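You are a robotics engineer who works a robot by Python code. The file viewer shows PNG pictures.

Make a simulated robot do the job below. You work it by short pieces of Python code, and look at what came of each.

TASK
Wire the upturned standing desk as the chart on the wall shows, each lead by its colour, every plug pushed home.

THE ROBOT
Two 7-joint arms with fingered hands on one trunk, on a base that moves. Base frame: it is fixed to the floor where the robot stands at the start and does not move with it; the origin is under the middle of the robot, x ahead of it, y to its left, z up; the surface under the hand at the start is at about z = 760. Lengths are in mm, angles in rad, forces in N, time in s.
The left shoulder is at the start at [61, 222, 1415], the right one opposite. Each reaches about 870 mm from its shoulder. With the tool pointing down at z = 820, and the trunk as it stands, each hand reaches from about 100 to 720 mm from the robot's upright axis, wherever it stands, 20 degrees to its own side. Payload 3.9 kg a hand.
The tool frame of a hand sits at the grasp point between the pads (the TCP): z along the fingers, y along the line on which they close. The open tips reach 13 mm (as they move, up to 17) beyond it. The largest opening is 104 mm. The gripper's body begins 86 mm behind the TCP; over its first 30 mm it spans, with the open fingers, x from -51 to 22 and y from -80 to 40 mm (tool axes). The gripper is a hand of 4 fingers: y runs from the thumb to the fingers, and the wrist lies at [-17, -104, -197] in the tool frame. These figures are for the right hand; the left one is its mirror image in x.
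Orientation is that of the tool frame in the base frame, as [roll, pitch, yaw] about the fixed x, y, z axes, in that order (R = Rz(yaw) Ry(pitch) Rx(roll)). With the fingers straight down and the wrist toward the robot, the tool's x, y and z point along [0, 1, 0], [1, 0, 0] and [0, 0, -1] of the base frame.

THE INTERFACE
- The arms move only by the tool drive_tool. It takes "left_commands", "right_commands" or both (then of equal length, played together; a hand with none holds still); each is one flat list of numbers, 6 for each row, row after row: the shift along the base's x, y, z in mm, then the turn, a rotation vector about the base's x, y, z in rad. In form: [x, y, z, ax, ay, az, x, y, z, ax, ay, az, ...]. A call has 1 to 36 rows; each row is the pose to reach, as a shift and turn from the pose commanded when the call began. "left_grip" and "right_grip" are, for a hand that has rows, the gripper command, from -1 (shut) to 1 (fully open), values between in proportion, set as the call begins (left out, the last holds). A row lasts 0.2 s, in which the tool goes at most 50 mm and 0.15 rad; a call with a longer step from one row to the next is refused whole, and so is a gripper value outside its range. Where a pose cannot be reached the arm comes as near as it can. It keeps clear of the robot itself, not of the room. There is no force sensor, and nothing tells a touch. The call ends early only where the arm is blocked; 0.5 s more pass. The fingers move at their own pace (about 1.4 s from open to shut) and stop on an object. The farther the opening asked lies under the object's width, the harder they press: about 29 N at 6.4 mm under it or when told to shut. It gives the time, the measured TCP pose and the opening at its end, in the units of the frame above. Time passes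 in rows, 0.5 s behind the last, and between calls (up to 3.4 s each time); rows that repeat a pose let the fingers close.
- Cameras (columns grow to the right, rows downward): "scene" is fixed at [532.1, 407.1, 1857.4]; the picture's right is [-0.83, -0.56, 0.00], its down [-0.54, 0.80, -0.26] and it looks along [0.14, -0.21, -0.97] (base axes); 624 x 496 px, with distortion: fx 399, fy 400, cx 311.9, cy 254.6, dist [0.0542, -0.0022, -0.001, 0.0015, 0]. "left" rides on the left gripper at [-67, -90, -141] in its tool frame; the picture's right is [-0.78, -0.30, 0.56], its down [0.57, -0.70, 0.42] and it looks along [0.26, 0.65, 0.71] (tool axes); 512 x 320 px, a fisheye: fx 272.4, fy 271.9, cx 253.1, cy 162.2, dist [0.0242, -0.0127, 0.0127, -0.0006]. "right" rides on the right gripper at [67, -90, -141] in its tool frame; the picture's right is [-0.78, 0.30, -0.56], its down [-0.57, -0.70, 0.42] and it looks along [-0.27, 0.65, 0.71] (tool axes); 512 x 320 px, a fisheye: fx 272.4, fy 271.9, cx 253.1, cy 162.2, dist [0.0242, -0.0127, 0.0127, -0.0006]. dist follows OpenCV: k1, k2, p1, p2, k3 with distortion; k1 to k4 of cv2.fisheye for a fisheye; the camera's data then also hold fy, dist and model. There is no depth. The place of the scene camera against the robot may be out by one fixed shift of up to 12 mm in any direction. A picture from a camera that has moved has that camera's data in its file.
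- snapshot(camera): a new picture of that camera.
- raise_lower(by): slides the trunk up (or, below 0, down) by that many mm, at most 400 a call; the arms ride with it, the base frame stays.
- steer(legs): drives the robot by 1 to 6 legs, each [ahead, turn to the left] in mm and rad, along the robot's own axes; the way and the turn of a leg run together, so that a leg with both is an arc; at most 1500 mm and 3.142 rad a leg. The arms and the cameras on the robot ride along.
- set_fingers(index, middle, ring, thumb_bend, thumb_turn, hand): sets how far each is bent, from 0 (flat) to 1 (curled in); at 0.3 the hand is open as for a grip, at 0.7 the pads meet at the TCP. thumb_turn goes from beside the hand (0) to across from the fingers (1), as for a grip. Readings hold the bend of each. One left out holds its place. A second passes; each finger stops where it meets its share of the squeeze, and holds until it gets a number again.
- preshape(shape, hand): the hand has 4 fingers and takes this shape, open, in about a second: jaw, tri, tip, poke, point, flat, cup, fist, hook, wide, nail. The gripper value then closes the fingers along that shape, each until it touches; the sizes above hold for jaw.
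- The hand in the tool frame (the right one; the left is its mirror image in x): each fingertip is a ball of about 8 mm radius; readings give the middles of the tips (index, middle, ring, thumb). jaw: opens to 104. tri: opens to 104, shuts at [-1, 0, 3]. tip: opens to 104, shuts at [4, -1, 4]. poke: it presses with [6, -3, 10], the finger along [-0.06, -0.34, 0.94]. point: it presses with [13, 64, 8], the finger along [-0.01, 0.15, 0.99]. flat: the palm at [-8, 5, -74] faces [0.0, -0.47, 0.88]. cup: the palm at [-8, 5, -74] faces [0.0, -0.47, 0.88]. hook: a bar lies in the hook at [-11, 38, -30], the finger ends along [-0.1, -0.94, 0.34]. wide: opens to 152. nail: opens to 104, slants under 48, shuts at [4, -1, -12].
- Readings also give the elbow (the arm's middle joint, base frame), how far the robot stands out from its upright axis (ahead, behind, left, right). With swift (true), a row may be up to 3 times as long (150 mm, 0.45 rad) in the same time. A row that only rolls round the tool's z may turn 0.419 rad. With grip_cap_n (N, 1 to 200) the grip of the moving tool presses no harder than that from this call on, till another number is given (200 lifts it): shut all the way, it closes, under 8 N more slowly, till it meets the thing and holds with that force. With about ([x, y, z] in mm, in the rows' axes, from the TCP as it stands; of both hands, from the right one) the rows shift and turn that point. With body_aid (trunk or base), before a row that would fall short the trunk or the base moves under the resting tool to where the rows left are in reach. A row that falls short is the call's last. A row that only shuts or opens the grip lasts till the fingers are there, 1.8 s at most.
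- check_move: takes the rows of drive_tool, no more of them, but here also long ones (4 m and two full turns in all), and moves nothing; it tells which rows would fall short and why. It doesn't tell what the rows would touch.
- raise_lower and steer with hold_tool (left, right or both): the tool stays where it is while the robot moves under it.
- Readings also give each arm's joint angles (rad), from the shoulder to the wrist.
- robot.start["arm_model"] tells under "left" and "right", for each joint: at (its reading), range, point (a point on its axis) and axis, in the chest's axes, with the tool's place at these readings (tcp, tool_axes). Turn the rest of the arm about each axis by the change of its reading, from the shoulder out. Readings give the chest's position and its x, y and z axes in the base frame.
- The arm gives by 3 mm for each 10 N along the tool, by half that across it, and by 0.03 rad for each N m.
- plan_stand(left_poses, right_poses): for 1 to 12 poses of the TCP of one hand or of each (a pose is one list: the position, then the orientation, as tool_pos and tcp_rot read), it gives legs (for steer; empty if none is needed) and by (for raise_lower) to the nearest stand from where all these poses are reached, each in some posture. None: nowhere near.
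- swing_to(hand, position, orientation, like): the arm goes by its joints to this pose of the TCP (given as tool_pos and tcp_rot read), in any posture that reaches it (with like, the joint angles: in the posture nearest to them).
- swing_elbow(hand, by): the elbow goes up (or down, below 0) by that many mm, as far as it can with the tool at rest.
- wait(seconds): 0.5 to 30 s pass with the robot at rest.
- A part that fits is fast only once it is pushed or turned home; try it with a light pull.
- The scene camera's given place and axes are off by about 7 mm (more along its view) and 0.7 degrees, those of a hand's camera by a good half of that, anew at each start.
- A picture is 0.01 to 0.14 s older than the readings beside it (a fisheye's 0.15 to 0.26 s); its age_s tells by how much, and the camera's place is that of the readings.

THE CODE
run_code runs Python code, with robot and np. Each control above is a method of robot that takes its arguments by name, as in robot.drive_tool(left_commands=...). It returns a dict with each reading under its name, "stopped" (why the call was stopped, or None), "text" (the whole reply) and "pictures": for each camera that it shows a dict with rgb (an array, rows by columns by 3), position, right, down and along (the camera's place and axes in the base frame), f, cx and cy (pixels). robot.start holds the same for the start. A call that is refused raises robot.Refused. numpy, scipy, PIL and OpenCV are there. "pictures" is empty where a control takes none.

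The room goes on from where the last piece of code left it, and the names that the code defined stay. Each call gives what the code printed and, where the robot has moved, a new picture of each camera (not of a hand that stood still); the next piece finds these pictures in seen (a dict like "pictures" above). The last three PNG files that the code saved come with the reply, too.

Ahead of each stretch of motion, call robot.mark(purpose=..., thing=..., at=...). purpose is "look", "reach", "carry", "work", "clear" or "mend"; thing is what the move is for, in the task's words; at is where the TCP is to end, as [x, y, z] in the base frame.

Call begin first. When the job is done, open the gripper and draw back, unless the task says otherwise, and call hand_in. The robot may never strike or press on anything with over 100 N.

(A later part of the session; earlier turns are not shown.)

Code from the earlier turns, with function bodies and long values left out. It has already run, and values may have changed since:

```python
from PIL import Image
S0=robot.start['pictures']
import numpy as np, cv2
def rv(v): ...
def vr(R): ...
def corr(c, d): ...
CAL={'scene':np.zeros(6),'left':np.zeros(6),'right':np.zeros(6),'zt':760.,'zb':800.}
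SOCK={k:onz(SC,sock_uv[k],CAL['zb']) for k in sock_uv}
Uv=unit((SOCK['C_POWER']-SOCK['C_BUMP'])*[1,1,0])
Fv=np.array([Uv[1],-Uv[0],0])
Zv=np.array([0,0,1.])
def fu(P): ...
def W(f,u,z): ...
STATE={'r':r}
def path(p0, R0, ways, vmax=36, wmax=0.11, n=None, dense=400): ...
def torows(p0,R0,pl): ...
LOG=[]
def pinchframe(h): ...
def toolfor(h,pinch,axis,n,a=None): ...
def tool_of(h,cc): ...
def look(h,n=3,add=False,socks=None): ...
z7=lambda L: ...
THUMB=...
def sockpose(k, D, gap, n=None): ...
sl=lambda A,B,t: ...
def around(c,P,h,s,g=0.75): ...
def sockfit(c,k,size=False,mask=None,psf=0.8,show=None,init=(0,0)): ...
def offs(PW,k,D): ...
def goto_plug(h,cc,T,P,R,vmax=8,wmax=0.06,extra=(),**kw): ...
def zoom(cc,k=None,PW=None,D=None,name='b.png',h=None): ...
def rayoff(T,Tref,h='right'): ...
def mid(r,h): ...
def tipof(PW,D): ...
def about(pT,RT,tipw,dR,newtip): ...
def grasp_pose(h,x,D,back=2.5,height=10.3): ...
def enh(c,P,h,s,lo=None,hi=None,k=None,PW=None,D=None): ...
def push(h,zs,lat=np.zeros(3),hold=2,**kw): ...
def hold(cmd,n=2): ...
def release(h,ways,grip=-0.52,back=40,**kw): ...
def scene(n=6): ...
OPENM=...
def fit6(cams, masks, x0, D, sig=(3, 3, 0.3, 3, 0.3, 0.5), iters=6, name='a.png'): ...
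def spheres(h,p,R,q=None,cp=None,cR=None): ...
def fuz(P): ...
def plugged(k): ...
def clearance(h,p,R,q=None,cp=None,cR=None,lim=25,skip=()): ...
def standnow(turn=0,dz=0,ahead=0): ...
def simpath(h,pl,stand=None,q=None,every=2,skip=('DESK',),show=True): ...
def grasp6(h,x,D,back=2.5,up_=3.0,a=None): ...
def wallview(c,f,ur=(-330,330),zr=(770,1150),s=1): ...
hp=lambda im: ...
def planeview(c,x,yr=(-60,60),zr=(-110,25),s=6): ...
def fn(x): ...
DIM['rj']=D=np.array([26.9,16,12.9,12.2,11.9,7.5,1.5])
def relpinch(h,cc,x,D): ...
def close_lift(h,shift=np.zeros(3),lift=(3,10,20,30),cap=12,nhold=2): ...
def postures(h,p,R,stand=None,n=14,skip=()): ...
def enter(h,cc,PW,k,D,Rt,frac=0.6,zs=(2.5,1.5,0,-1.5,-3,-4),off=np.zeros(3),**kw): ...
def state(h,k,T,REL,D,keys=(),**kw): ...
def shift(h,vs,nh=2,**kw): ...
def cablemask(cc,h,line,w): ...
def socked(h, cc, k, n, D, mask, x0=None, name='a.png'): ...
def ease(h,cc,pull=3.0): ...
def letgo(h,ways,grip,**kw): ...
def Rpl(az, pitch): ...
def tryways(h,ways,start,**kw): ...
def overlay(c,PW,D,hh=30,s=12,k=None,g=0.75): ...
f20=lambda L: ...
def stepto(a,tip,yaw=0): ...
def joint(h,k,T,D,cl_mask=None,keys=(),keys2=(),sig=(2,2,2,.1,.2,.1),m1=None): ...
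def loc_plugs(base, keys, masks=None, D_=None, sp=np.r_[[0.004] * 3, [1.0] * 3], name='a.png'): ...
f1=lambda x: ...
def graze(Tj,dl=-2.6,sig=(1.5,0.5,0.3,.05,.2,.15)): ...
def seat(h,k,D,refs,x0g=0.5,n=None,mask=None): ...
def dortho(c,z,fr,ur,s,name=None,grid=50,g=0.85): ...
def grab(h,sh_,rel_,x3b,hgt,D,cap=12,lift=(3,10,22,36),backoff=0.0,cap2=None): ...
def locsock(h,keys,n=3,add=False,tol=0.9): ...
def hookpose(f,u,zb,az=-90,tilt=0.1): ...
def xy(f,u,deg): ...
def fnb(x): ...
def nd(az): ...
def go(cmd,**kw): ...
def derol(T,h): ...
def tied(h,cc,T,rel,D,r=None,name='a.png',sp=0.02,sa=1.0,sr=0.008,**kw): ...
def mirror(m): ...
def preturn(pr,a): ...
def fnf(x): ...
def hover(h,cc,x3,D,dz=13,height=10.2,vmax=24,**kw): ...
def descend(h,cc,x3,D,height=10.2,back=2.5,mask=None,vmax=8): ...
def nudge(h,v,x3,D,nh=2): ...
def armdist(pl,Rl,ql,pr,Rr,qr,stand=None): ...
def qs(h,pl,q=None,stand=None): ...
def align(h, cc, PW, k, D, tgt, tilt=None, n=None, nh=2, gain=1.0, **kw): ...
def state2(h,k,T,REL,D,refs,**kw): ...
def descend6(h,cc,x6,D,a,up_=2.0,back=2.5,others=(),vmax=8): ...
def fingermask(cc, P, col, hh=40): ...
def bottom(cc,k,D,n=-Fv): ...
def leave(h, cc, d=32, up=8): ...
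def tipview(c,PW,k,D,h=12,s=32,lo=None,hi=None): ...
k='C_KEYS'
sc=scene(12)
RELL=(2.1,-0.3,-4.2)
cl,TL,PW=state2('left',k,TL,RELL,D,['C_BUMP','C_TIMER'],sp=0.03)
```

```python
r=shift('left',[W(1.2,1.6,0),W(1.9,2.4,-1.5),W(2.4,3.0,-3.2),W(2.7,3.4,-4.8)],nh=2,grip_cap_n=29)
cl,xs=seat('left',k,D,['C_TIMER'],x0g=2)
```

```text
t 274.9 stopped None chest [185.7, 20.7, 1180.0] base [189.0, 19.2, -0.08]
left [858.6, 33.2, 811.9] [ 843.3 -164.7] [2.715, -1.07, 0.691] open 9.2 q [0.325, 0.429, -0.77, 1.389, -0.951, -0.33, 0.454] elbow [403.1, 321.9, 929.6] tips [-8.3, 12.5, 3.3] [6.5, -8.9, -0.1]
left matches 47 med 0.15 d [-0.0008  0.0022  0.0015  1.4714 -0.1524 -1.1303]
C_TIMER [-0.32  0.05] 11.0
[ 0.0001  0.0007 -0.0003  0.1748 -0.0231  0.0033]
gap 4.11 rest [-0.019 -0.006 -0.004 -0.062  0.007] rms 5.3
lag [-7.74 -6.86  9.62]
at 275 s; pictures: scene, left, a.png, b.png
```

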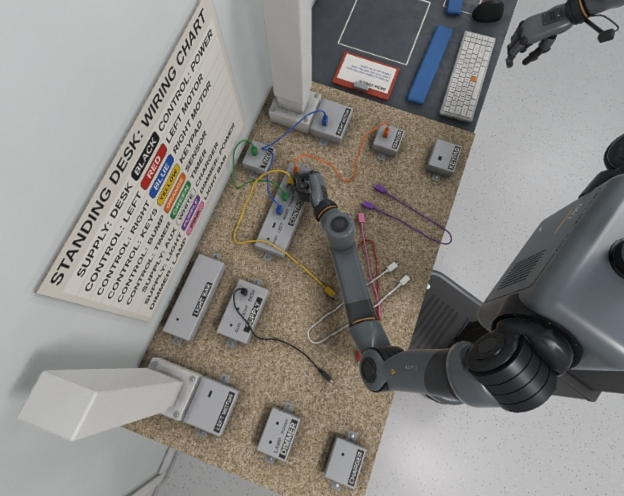

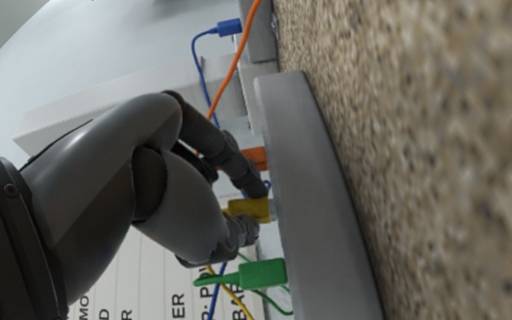

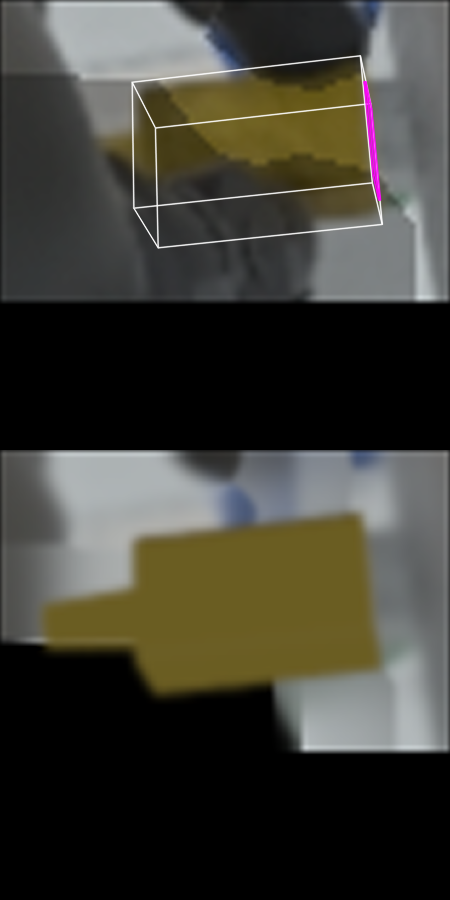

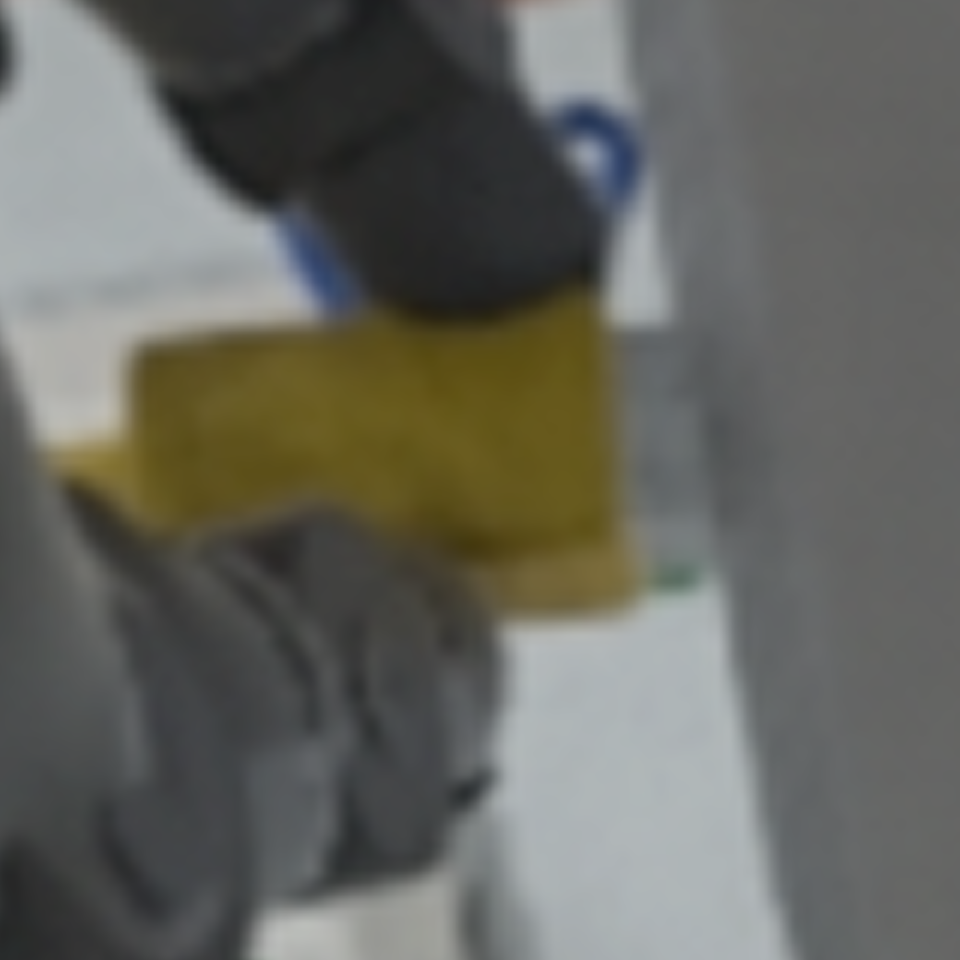

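```python
def regrip_pose(h,k,D,gap,back=5.0,front=2.5,a=48,roll=0.06,n=None):
    n=-Fv if n is None else n
    P=SOCK[k]+Zv*(D[0]/2+gap);pin=P+Zv*back+n*front;p,R=toolfor(h,pin,-Zv,n,np.radians(a))
    ty=-(R@pinchframe(h)[1][:,1]);dR=rv(np.cross(ty,-Zv)*roll)
    return pin+dR@(p-pin),dR@R
pn,Rn=regrip_pose('left',k,D,4.8);p2,R2=tool_of('left',cl)
print(np.round(fuz(pn-p2),1),np.round(fuz(vr(Rn@R2.T)),3),clearance('left',pn,Rn,lim=15))
stL=STATE['cmd'];pl=[(stL[0]*0.35+p2*0.65,stL[1]),(p2+Uv*-1,R2),(p2+Uv*-1.5+Zv*1,R2)]+path(p2+Uv*-1.5+Zv*1,R2,[(pn+Zv*1.0,Rn)],vmax=6,wmax=0.09)
robot.mark(purpose='mend',thing='yellow plug in CONTROL KEYS: higher grip',at=[float(v) for v in pn])
r=go(hold({'left_commands':torows(*stL,pl)},2),left_grip=-0.6);STATE['cmd']=(pn+Zv*1.0,Rn)
cl,xs=seat('left',k,D,['C_TIMER','C_BUMP'],x0g=5,mask=OPENM['left'])
def pinchrel(h,cc,k,D,gap,n=None):
    p,R=tool_of(h,cc);tp=STATE['r'][h+'_fingertips'];print('index',np.round(fuz(p+R@np.array(tp[0])-SOCK[k]-Zv*gap),1),'thumb',np.round(fuz(p+R@np.array(tp[3])-SOCK[k]-Zv*gap),1))
pinchrel('left',cl,k,D,xs[0])
```

```text
[ 2.8 -0.7 13.2] [-0.079  0.28  -0.006] {'CONTROL': ('th1', 13), 'P_C_TIMER': ('th2', 3), 'Q_C_TIMER': ('th2', 7), 'P_C_BUMP': ('idx2', 2), 'Q_C_BUMP': ('idx2', 4)}
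t 277.1 stopped None chest [188.3, 22.4, 1179.1] base [189.0, 19.2, -0.08]
left [858.7, 32.8, 825.8] [ 843.3 -165.1] [2.786, -0.782, 0.624] open 19.0 q [0.503, 0.642, -0.965, 1.569, -0.29, -0.456, 0.342] elbow [449.1, 363.5, 978.6] tips [-8.4, 16.5, 5.4] [0.5, -18.9, 2.9]
left matches 69 med 0.14 d [-0.0004  0.0004  0.0024  2.8808  1.7389  0.0063]
C_TIMER [-0.5  -0.13] 8.3
C_BUMP [ 0.2  -0.31] 7.8
[-0.0008 -0.0007 -0.0025  0.2296  0.0859  0.0651]
gap 5.09 rest [ 0.04  -0.17   0.021 -0.045  0.04 ] rms 5.9
lag [-1.09  1.03 -1.96]
index [ -2.8 -16.5  16.8] thumb [-3.5 20.  16. ]
at 277 s; pictures: scene, left, a.png, b.png
```

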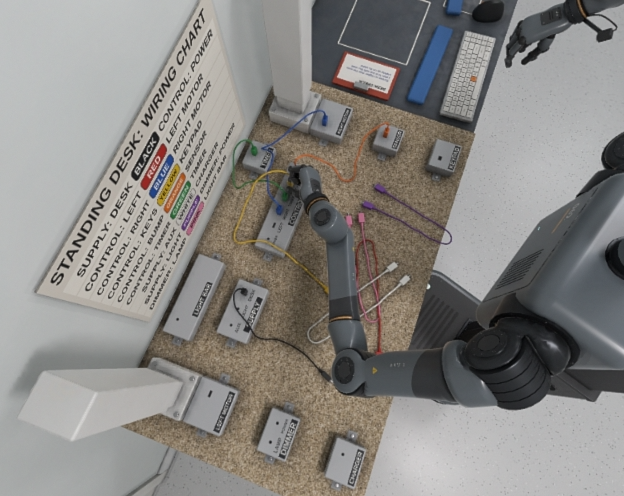

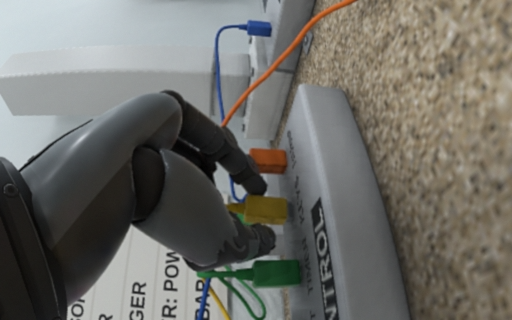

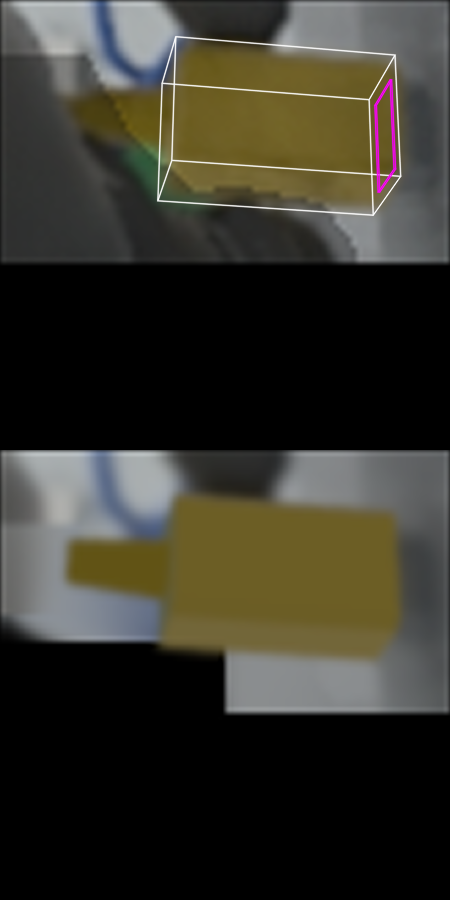

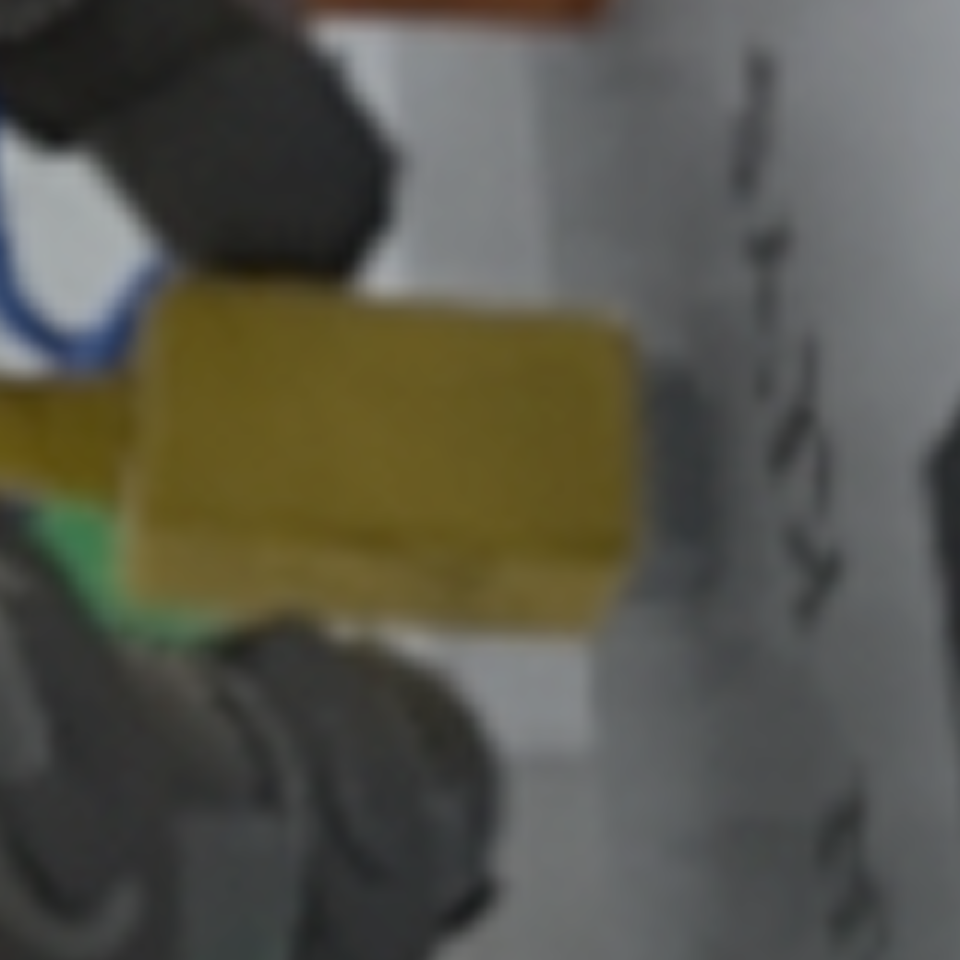

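```python
robot.mark(purpose='work',thing='yellow plug into CONTROL KEYS',at=[float(v) for v in pn-Zv*5])
b_=W(0.7,0,2.0)
r=shift('left',[b_,b_,b_,b_+W(0.6,1.6,-2.5),b_+W(1.4,3.0,-6),b_+W(2.2,4.2,-9.5),b_+W(2.8,5.2,-12.5),b_+W(3.2,5.8,-14.5)],nh=2,left_grip=-1,grip_cap_n=26)
cl,xs=seat('left',k,D,['C_TIMER','C_BUMP'],x0g=1);pinchrel('left',cl,k,D,xs[0])
```

```text
t 279.2 stopped None chest [185.8, 20.6, 1179.2] base [188.9, 19.2, -0.08]
left [859.5, 33.5, 822.7] [ 844.3 -164.6] [2.765, -0.785, 0.637] open 9.3 q [0.487, 0.62, -0.942, 1.536, -0.321, -0.419, 0.347] elbow [443.8, 359.4, 969.9] tips [-7.9, 11.8, 4.5] [2.3, -10.4, 1.2]
left matches 67 med 0.12 d [0.0003 0.0027 0.0003 1.1664 1.0894 0.6143]
C_TIMER [-0.29 -0.2 ] 7.4
C_BUMP [ 0.14 -0.28] 8.3
[-0.0007 -0.0005 -0.0015  0.1324  0.1067  0.0072]
gap 4.53 rest [ 0.119 -0.105 -0.015 -0.04   0.014] rms 5.3
lag [-3.34 -5.74  8.66]
index [ -2.1 -12.9  15.5] thumb [-0.8 11.5 19.1]
at 279 s; pictures: scene, left, a.png, b.png
```

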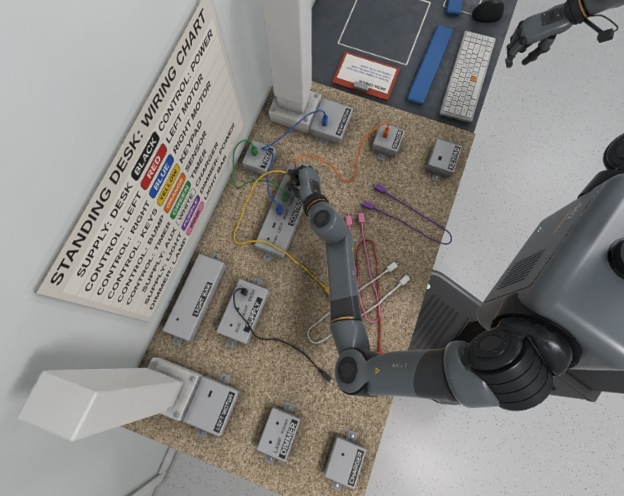

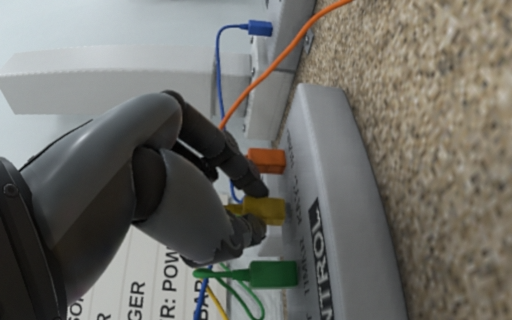

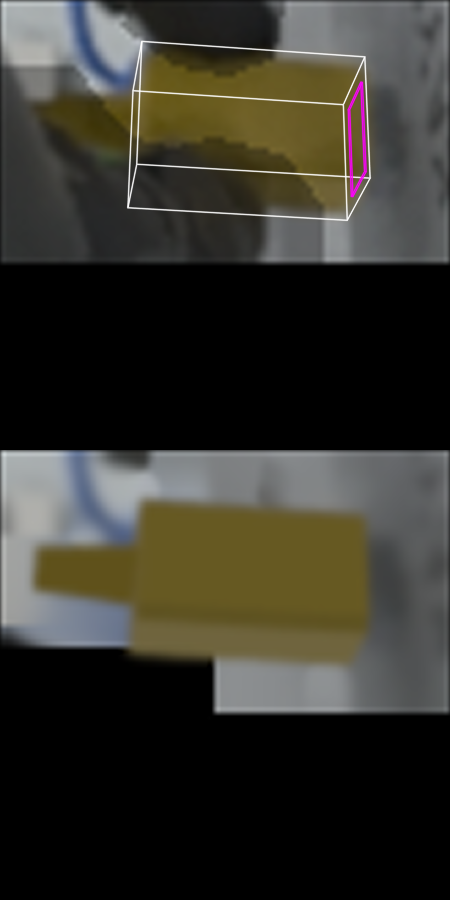

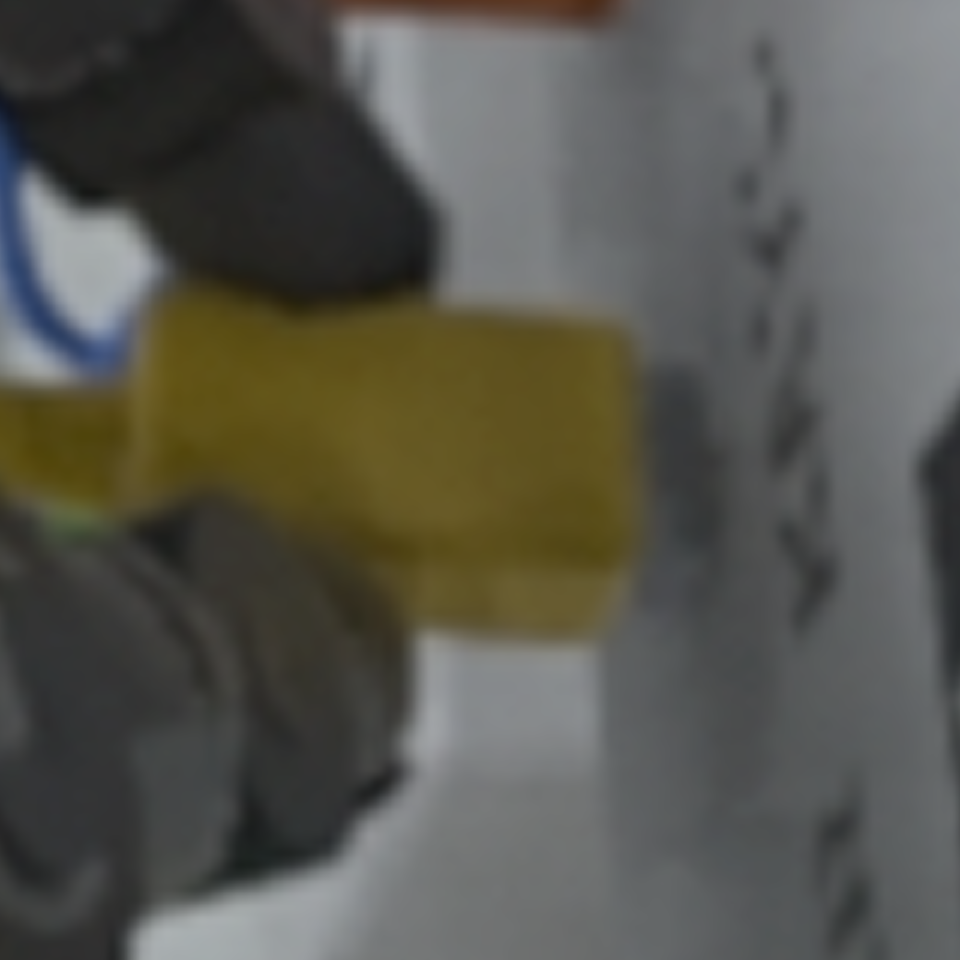

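```python
r=shift('left',[W(0.2,1.8,-0.6),W(0.5,2.6,-2.2),W(0.7,3.2,-4.0)],nh=2,grip_cap_n=29)
cl,xs=seat('left',k,D,['C_TIMER','C_BUMP'],x0g=2);pinchrel('left',cl,k,D,xs[0])
```

```text
t 280.4 stopped None chest [186.0, 20.0, 1179.5] base [189.0, 19.2, -0.082]
left [858.6, 34.7, 818.8] [ 843.7 -163.2] [2.754, -0.785, 0.642] open 8.6 q [0.471, 0.616, -0.932, 1.529, -0.339, -0.401, 0.351] elbow [443.2, 357.4, 969.5] tips [-7.8, 13.3, 5.5] [5.2, -9.1, 1.1]
left matches 72 med 0.15 d [-0.0009  0.0057  0.0029  0.5072  1.4534  0.4115]
C_TIMER [-0.46 -0.09] 8.3
C_BUMP [ 0.06 -0.15] 9.1
[-0.0004 -0.0003 -0.0019  0.2218  0.0499  0.0147]
gap 2.47 rest [ 0.157  0.156  0.02  -0.017  0.005] rms 6.9
lag [-5.11 -7.22  8.93]
index [ -2.2 -12.6  13.6] thumb [ 0.2 12.8 19.8]
at 280 s; pictures: scene, left, a.png, b.png
```

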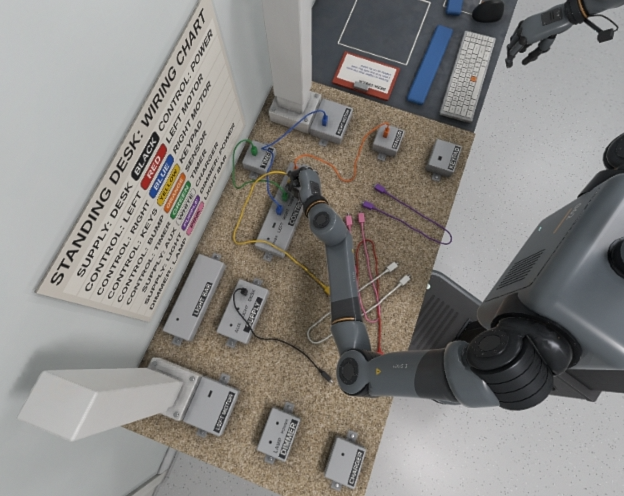

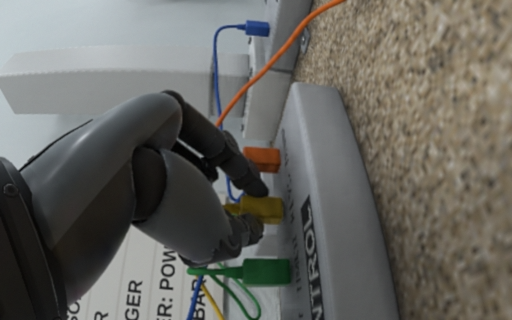

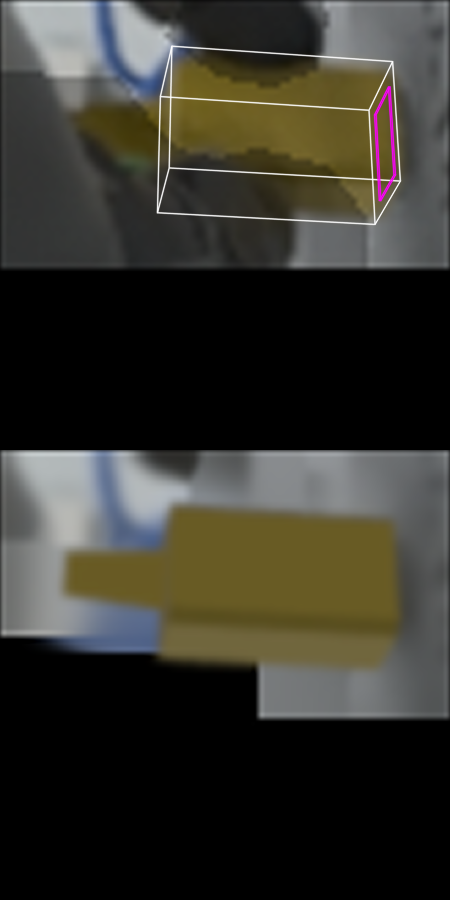

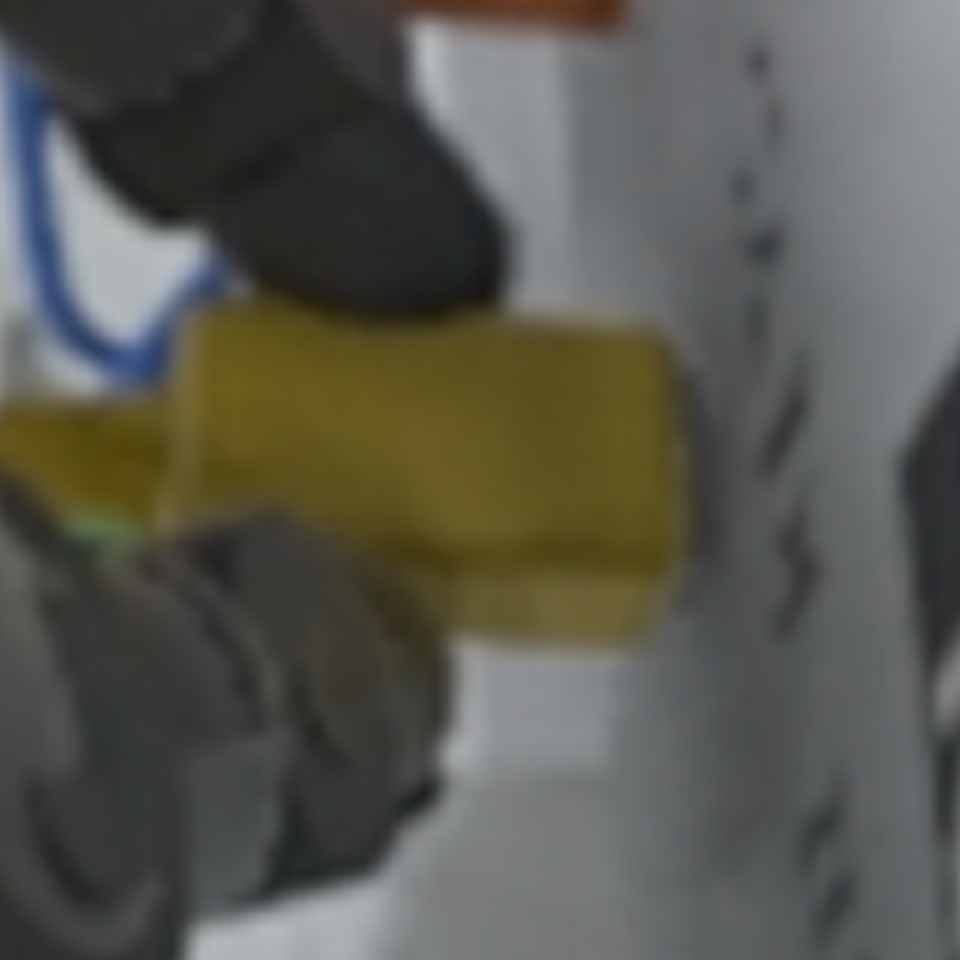

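```python
r=shift('left',[W(0.2,1.0,-1.2),W(0.4,1.6,-3.0),W(0.6,2.0,-4.8)],nh=2)
cl,xs=seat('left',k,D,['C_TIMER','C_BUMP'],x0g=0.6);pinchrel('left',cl,k,D,xs[0])
```

```text
t 281.5 stopped None chest [185.7, 19.8, 1179.5] base [189.0, 19.2, -0.08]
left [859.2, 36.3, 816.3] [ 844.6 -161.8] [2.753, -0.783, 0.64] open 8.7 q [0.464, 0.613, -0.925, 1.522, -0.347, -0.387, 0.353] elbow [441.9, 358.7, 966.7] tips [-7.8, 13.3, 5.5] [5.4, -10.0, 0.3]
left matches 72 med 0.16 d [-0.0016  0.004   0.0014  0.808   0.9287  0.1223]
C_TIMER [-0.53  0.01] 7.2
C_BUMP [ 0.22 -0.14] 9.2
[-0.0003 -0.0008 -0.0027  0.2512  0.019   0.0787]
gap 1.21 rest [ 0.285  0.39  -0.018 -0.003  0.011] rms 6.9
lag [-5.34 -7.9  11.36]
index [ -1.9 -11.4  12.6] thumb [-0.  15.1 19.1]
at 282 s; pictures: scene, a.png, b.png
```

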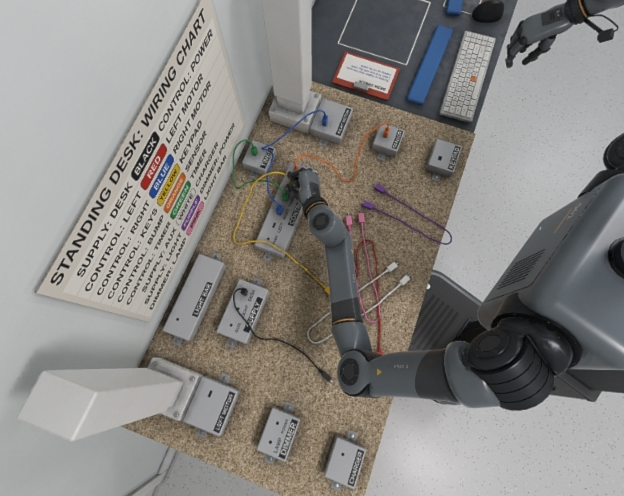

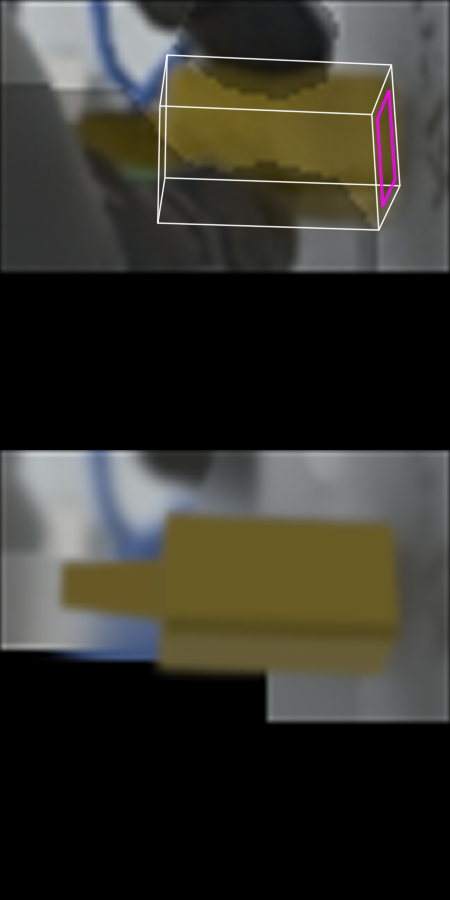

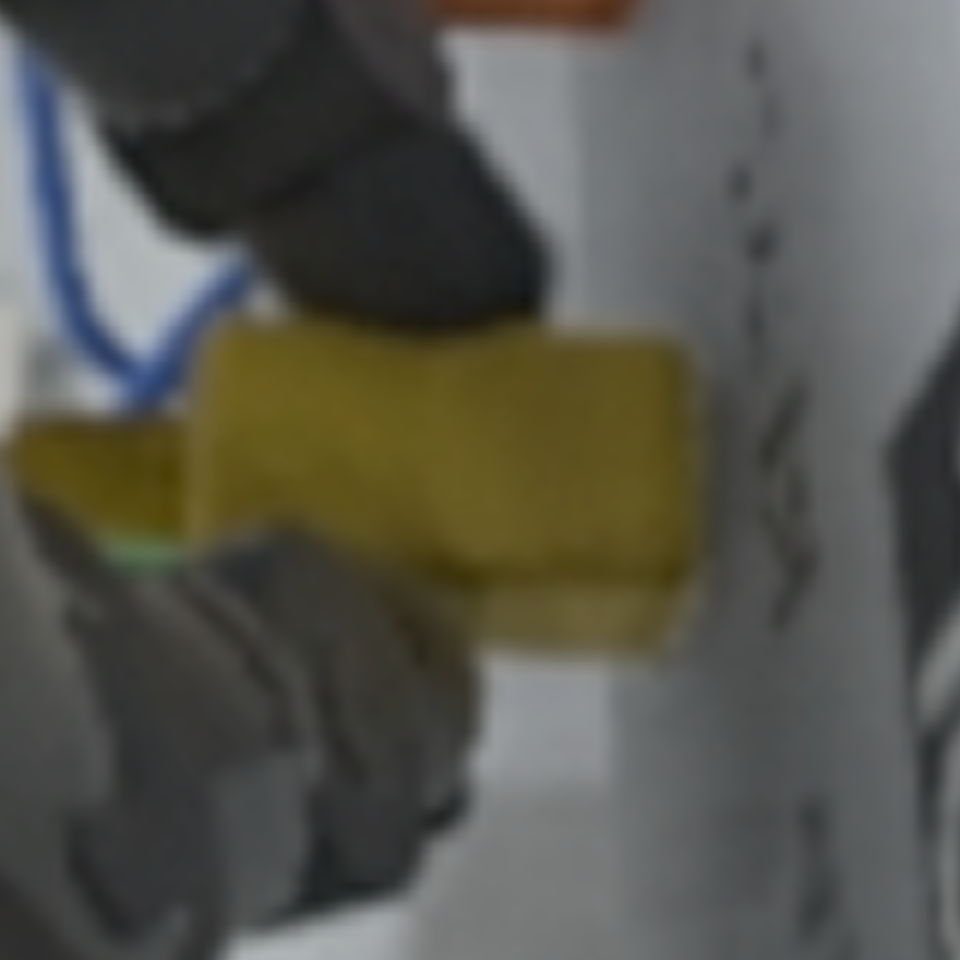

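```python
r=shift('left',[W(-0.4,0,-1.6),W(-0.6,0.2,-3.4)],nh=2)
cl,xs=seat('left',k,D,['C_TIMER','C_BUMP'],x0g=0.5);pinchrel('left',cl,k,D,xs[0])
```

```text
t 282.4 stopped None chest [185.7, 20.0, 1179.3] base [189.0, 19.2, -0.08]
left [858.9, 38.0, 814.1] [ 844.7 -160.1] [2.749, -0.783, 0.644] open 8.7 q [0.457, 0.606, -0.918, 1.515, -0.358, -0.38, 0.353] elbow [440.0, 359.7, 965.8] tips [-9.0, 13.7, 5.0] [6.0, -8.9, 0.6]
left matches 74 med 0.16 d [-0.0002  0.0046  0.0021  0.2243  0.0215  0.0605]
C_TIMER [-0.66 -0.06] 7.2
C_BUMP [ 0.1 -0.1] 9.4
[-0.0003 -0.0005 -0.0029  0.3204  0.0332  0.0022]
gap 0.73 rest [ 0.3    0.435 -0.003  0.016  0.029] rms 6.1
lag [-5.21 -7.56 13.37]
index [ -3.4 -11.5  11.3] thumb [ 0.3 14.7 18.7]
at 282 s; pictures: scene, a.png, b.png
```

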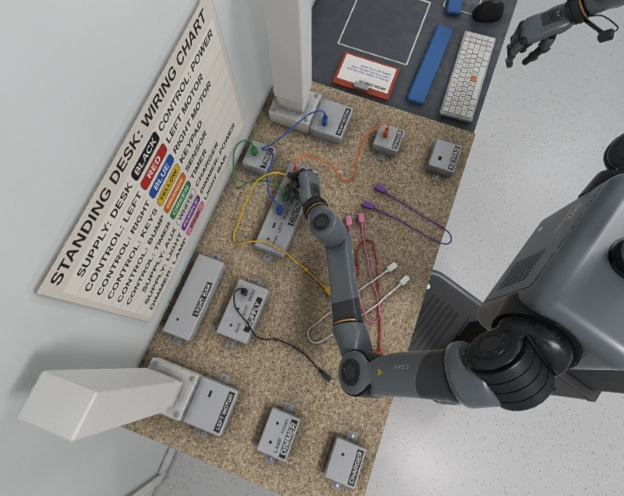

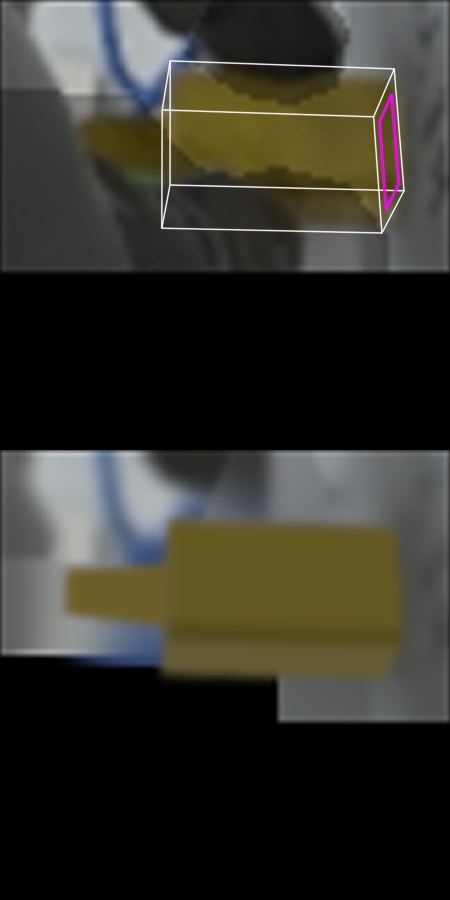

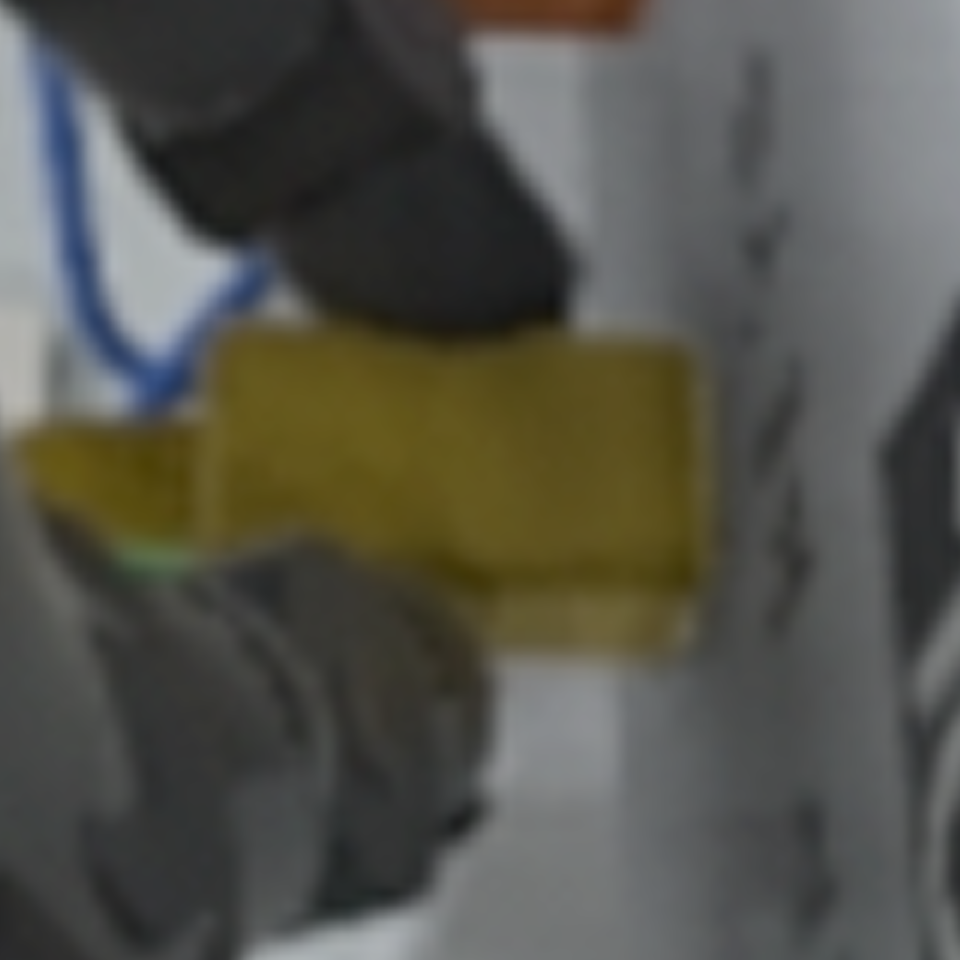

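```python
r=shift('left',[W(-0.8,-1.3,-0.5),W(-1.3,-2.4,-1.0)],nh=2)
cl,xs=seat('left',k,D,['C_TIMER','C_BUMP'],x0g=0.5);pinchrel('left',cl,k,D,xs[0])
c0=look('left',n=6)
for kk,m in (('C_KEYS',THUMB['left']),('C_BUMP',OPENM['left']),('C_TIMER',OPENM['left'])):
    print(kk,bottom(c0,kk,D));socked('left',c0,kk,-Fv,D,m,name=None)
```

```text
t 283.3 stopped None chest [185.8, 20.2, 1179.2] base [189.0, 19.2, -0.08]
left [858.4, 35.5, 815.1] [ 843.6 -162.4] [2.753, -0.786, 0.643] open 8.7 q [0.454, 0.6, -0.916, 1.515, -0.365, -0.384, 0.353] elbow [438.7, 355.6, 965.6] tips [-9.0, 13.7, 5.0] [6.0, -8.9, 0.6]
left matches 75 med 0.14 d [-0.      0.0037 -0.0004  1.6561  1.5742 -0.6417]
C_TIMER [-0.49 -0.03] 7.4
C_BUMP [ 0.16 -0.13] 9.6
[-0.0003 -0.0006 -0.0024  0.232   0.0301  0.0567]
gap 0.76 rest [0.257 0.416 0.011 0.011 0.024] rms 6.3
lag [-4.67 -5.19 13.76]
index [ -4.1 -11.5  10.7] thumb [-0.5 14.7 18.1]
left matches 75 med 0.14 d [-0.      0.0038 -0.0004  1.6564  1.5838 -0.6475]
C_KEYS [0.7, 0.8, 0.8, 0.9]
gap 0.96 rest [0.271 0.413 0.011 0.008 0.023] rms 6.4
C_BUMP [1.1, 1.0, 1.0, 1.0]
gap 0.19 rest [-0.056 -0.2   -0.01  -0.005 -0.032] rms 9.7
C_TIMER [0.9, 1.0, 0.9, 0.9]
gap 0.62 rest [ 0.055 -0.052 -0.023  0.     0.045] rms 6.9
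at 283 s; pictures: scene, a.png, b.png
```

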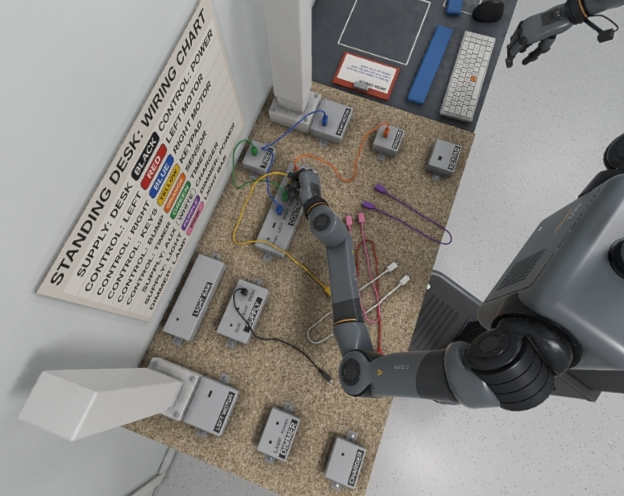

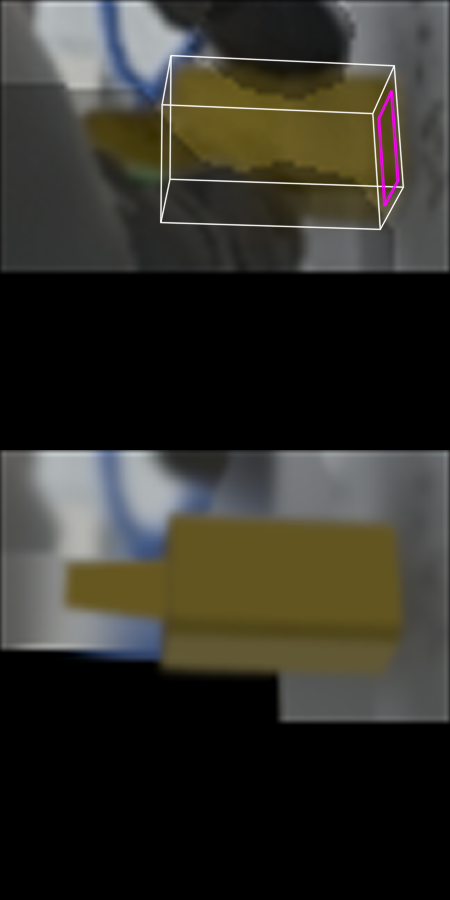

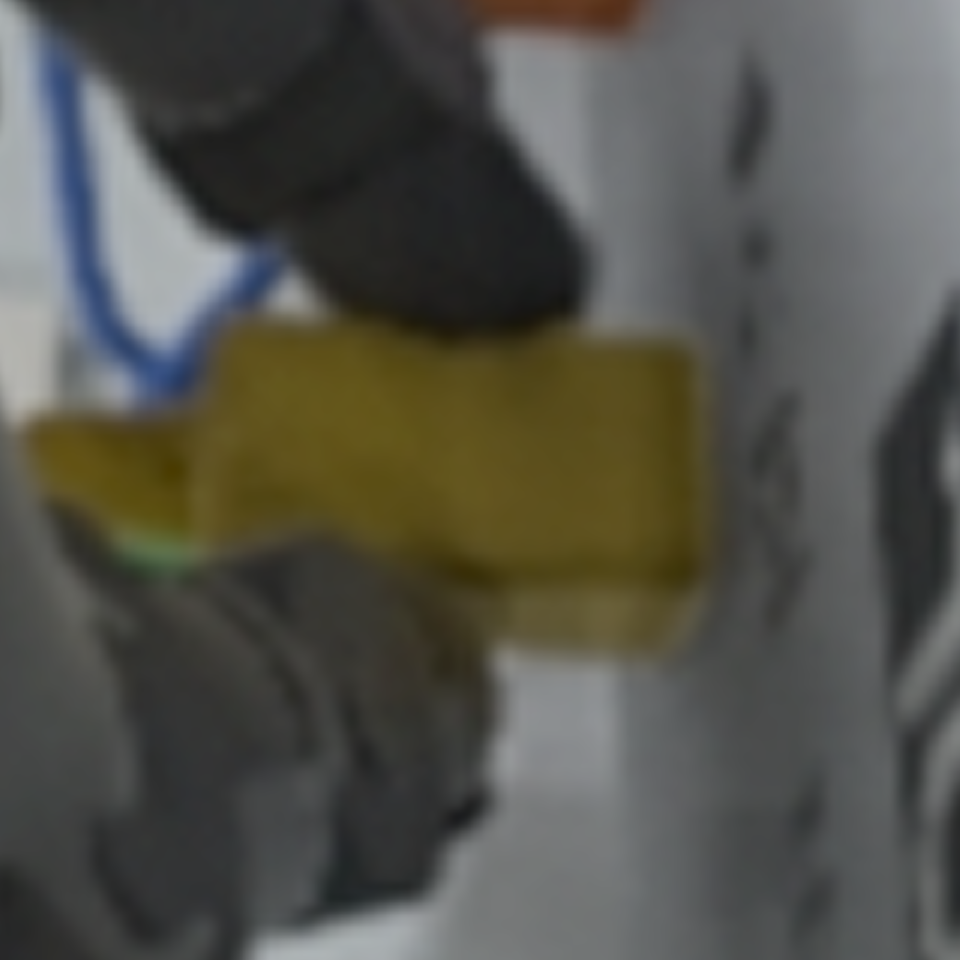

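```python
r=ease('left',cl,pull=3.5)
cl,xs=seat('left',k,D,['C_TIMER','C_BUMP'],x0g=0.5);print([(kk,bottom(cl,kk,D)) for kk in ('C_KEYS','C_BUMP','C_TIMER')])
```

```text
t 284.4 stopped None chest [188.8, 22.0, 1179.7] base [189.0, 19.2, -0.08]
left [857.8, 34.9, 816.2] [ 842.9 -162.8] [2.78, -0.78, 0.633] open 8.5 q [0.475, 0.623, -0.944, 1.55, -0.319, -0.433, 0.34] elbow [440.8, 362.0, 968.8] tips [-8.3, 13.6, 5.0] [5.2, -9.3, 1.1]
left matches 71 med 0.13 d [-0.0003  0.0029 -0.0006  1.0476  1.5897 -0.0532]
C_TIMER [-0.52 -0.22] 8.0
C_BUMP [ 0.17 -0.19] 9.4
[-0.0005 -0.0006 -0.0025  0.2377  0.0936 -0.0714]
gap 0.4 rest [0.145 0.202 0.002 0.002 0.015] rms 7.9
lag [-0.56 -0.63 -1.59]
[('C_KEYS', [0.5, 0.5, 0.5, 0.3]), ('C_BUMP', [1.0, 0.9, 0.9, 0.8]), ('C_TIMER', [0.7, 0.8, 0.7, 0.6])]
at 284 s; pictures: scene, right, a.png, b.png
```

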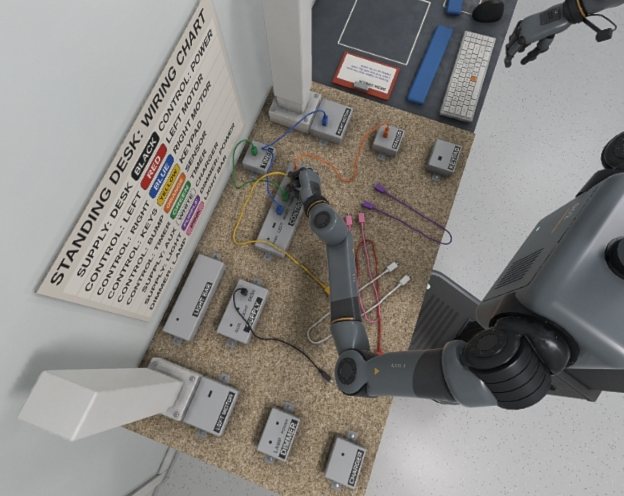

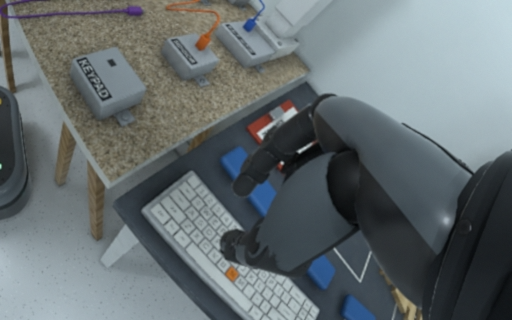

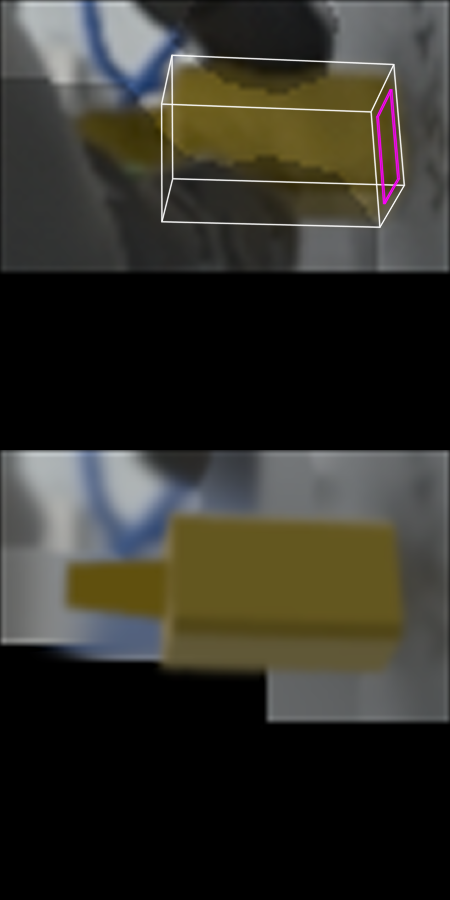

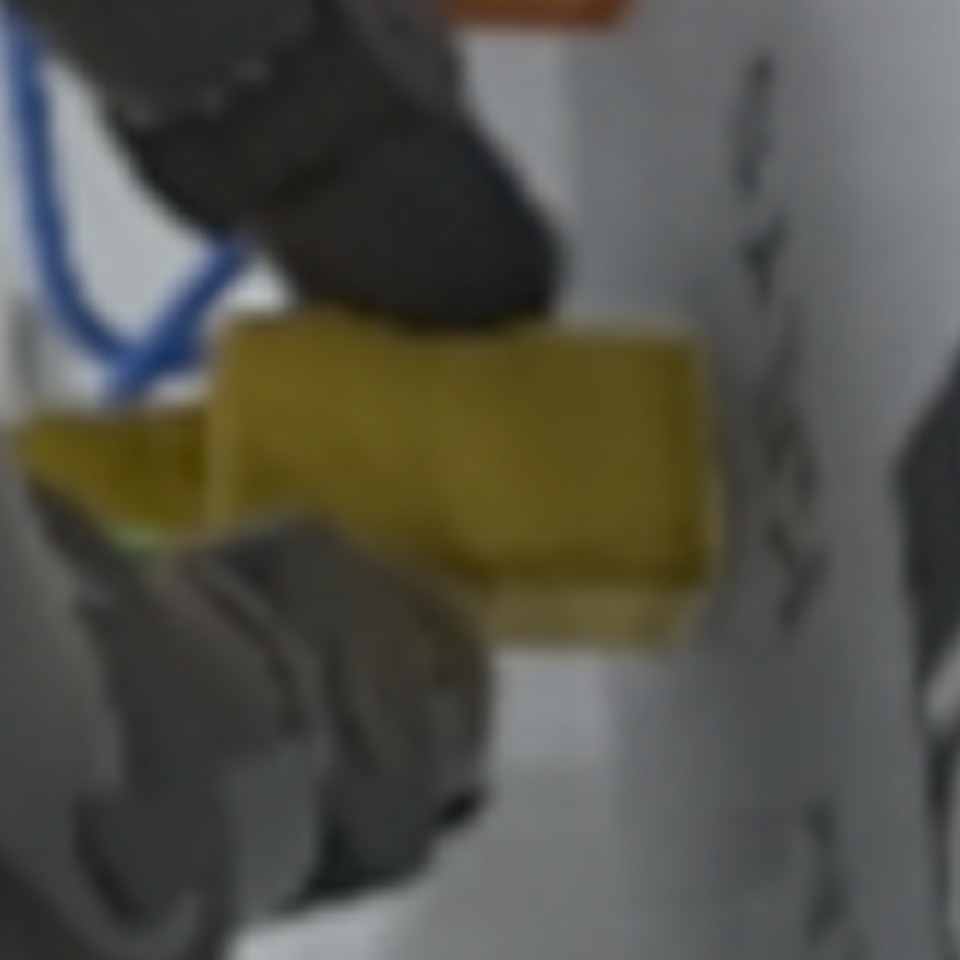

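```python
plugged('C_KEYS');clS=cl
def oldscene(r):
    c=dict(S0['scene']);c['rgb']=r['pictures']['scene']['rgb'];return corr(c,CAL['scene'])
rs=[r_ for r_ in LOG if 'scene' in r_.get('pictures',{}) and 264<r_['time']<272];print([r_['time'] for r_ in rs])
ims=[]
for r_ in rs[:3]:
    s_=oldscene(r_);ims.append(dortho(s_,762,(580,720),(40,160),4))
Image.fromarray(np.hstack(ims)).save('b.png')
s_=oldscene(rs[0])
for roll in (0,np.pi/2):
    x=fit6([s_],[None],np.r_[xy(633,94,176),1.55 if roll else 0,0,roll],D,sig=(3,3,0.3,0.3,0.03,0.05),name='a.png' if roll else 'c.png');print(roll,fu(x[:2]),np.degrees(x[2]-0.231))
```

```text
[]
Traceback (most recent call last):
  File "code221", line 9, in <module>
    Image.fromarray(np.hstack(ims)).save('b.png')
                    ~~~~~~~~~^^^^^
ValueError: need at least one array to concatenate
at 284 s; pictures: none, as the robot has not moved
```

```python
print([(r_['time'],list(r_.get('pictures',{}))) for r_ in LOG[-14:]])
dortho(sc,762,(560,760),(0,200),4,'b.png')
for roll in (0,np.pi/2):
    x=fit6([sc],[None],np.r_[xy(633,94,176),1.55 if roll else 0,0,roll],D,sig=(3,3,0.3,0.3,0.03,0.05),name='a.png' if roll else 'c.png');print(roll,fu(x[:2]),np.degrees(x[2]-0.231))
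```

```text
[(267.5, []), (268.5, []), (269.2, []), (270.8, []), (272.1, []), (273.6, []), (274.9, []), (277.1, []), (279.2, []), (280.4, []), (281.5, []), (282.4, []), (283.3, []), (284.4, [])]
fit [599.61 237.79   3.04  -0.01  -0.     0.01] sd [0.94 0.38 0.05 0.3  0.03 0.05] rms [8.33]
0 [638.2  93.9] 161.1283771102697
fit [598.75 236.6    3.     1.51  -0.     1.6 ] sd [0.87 0.43 0.04 0.3  0.03 0.05] rms [8.1]
1.5707963267948966 [637.1  92.9] 158.62959576301276
at 284 s; pictures: b.png, c.png, a.png
```

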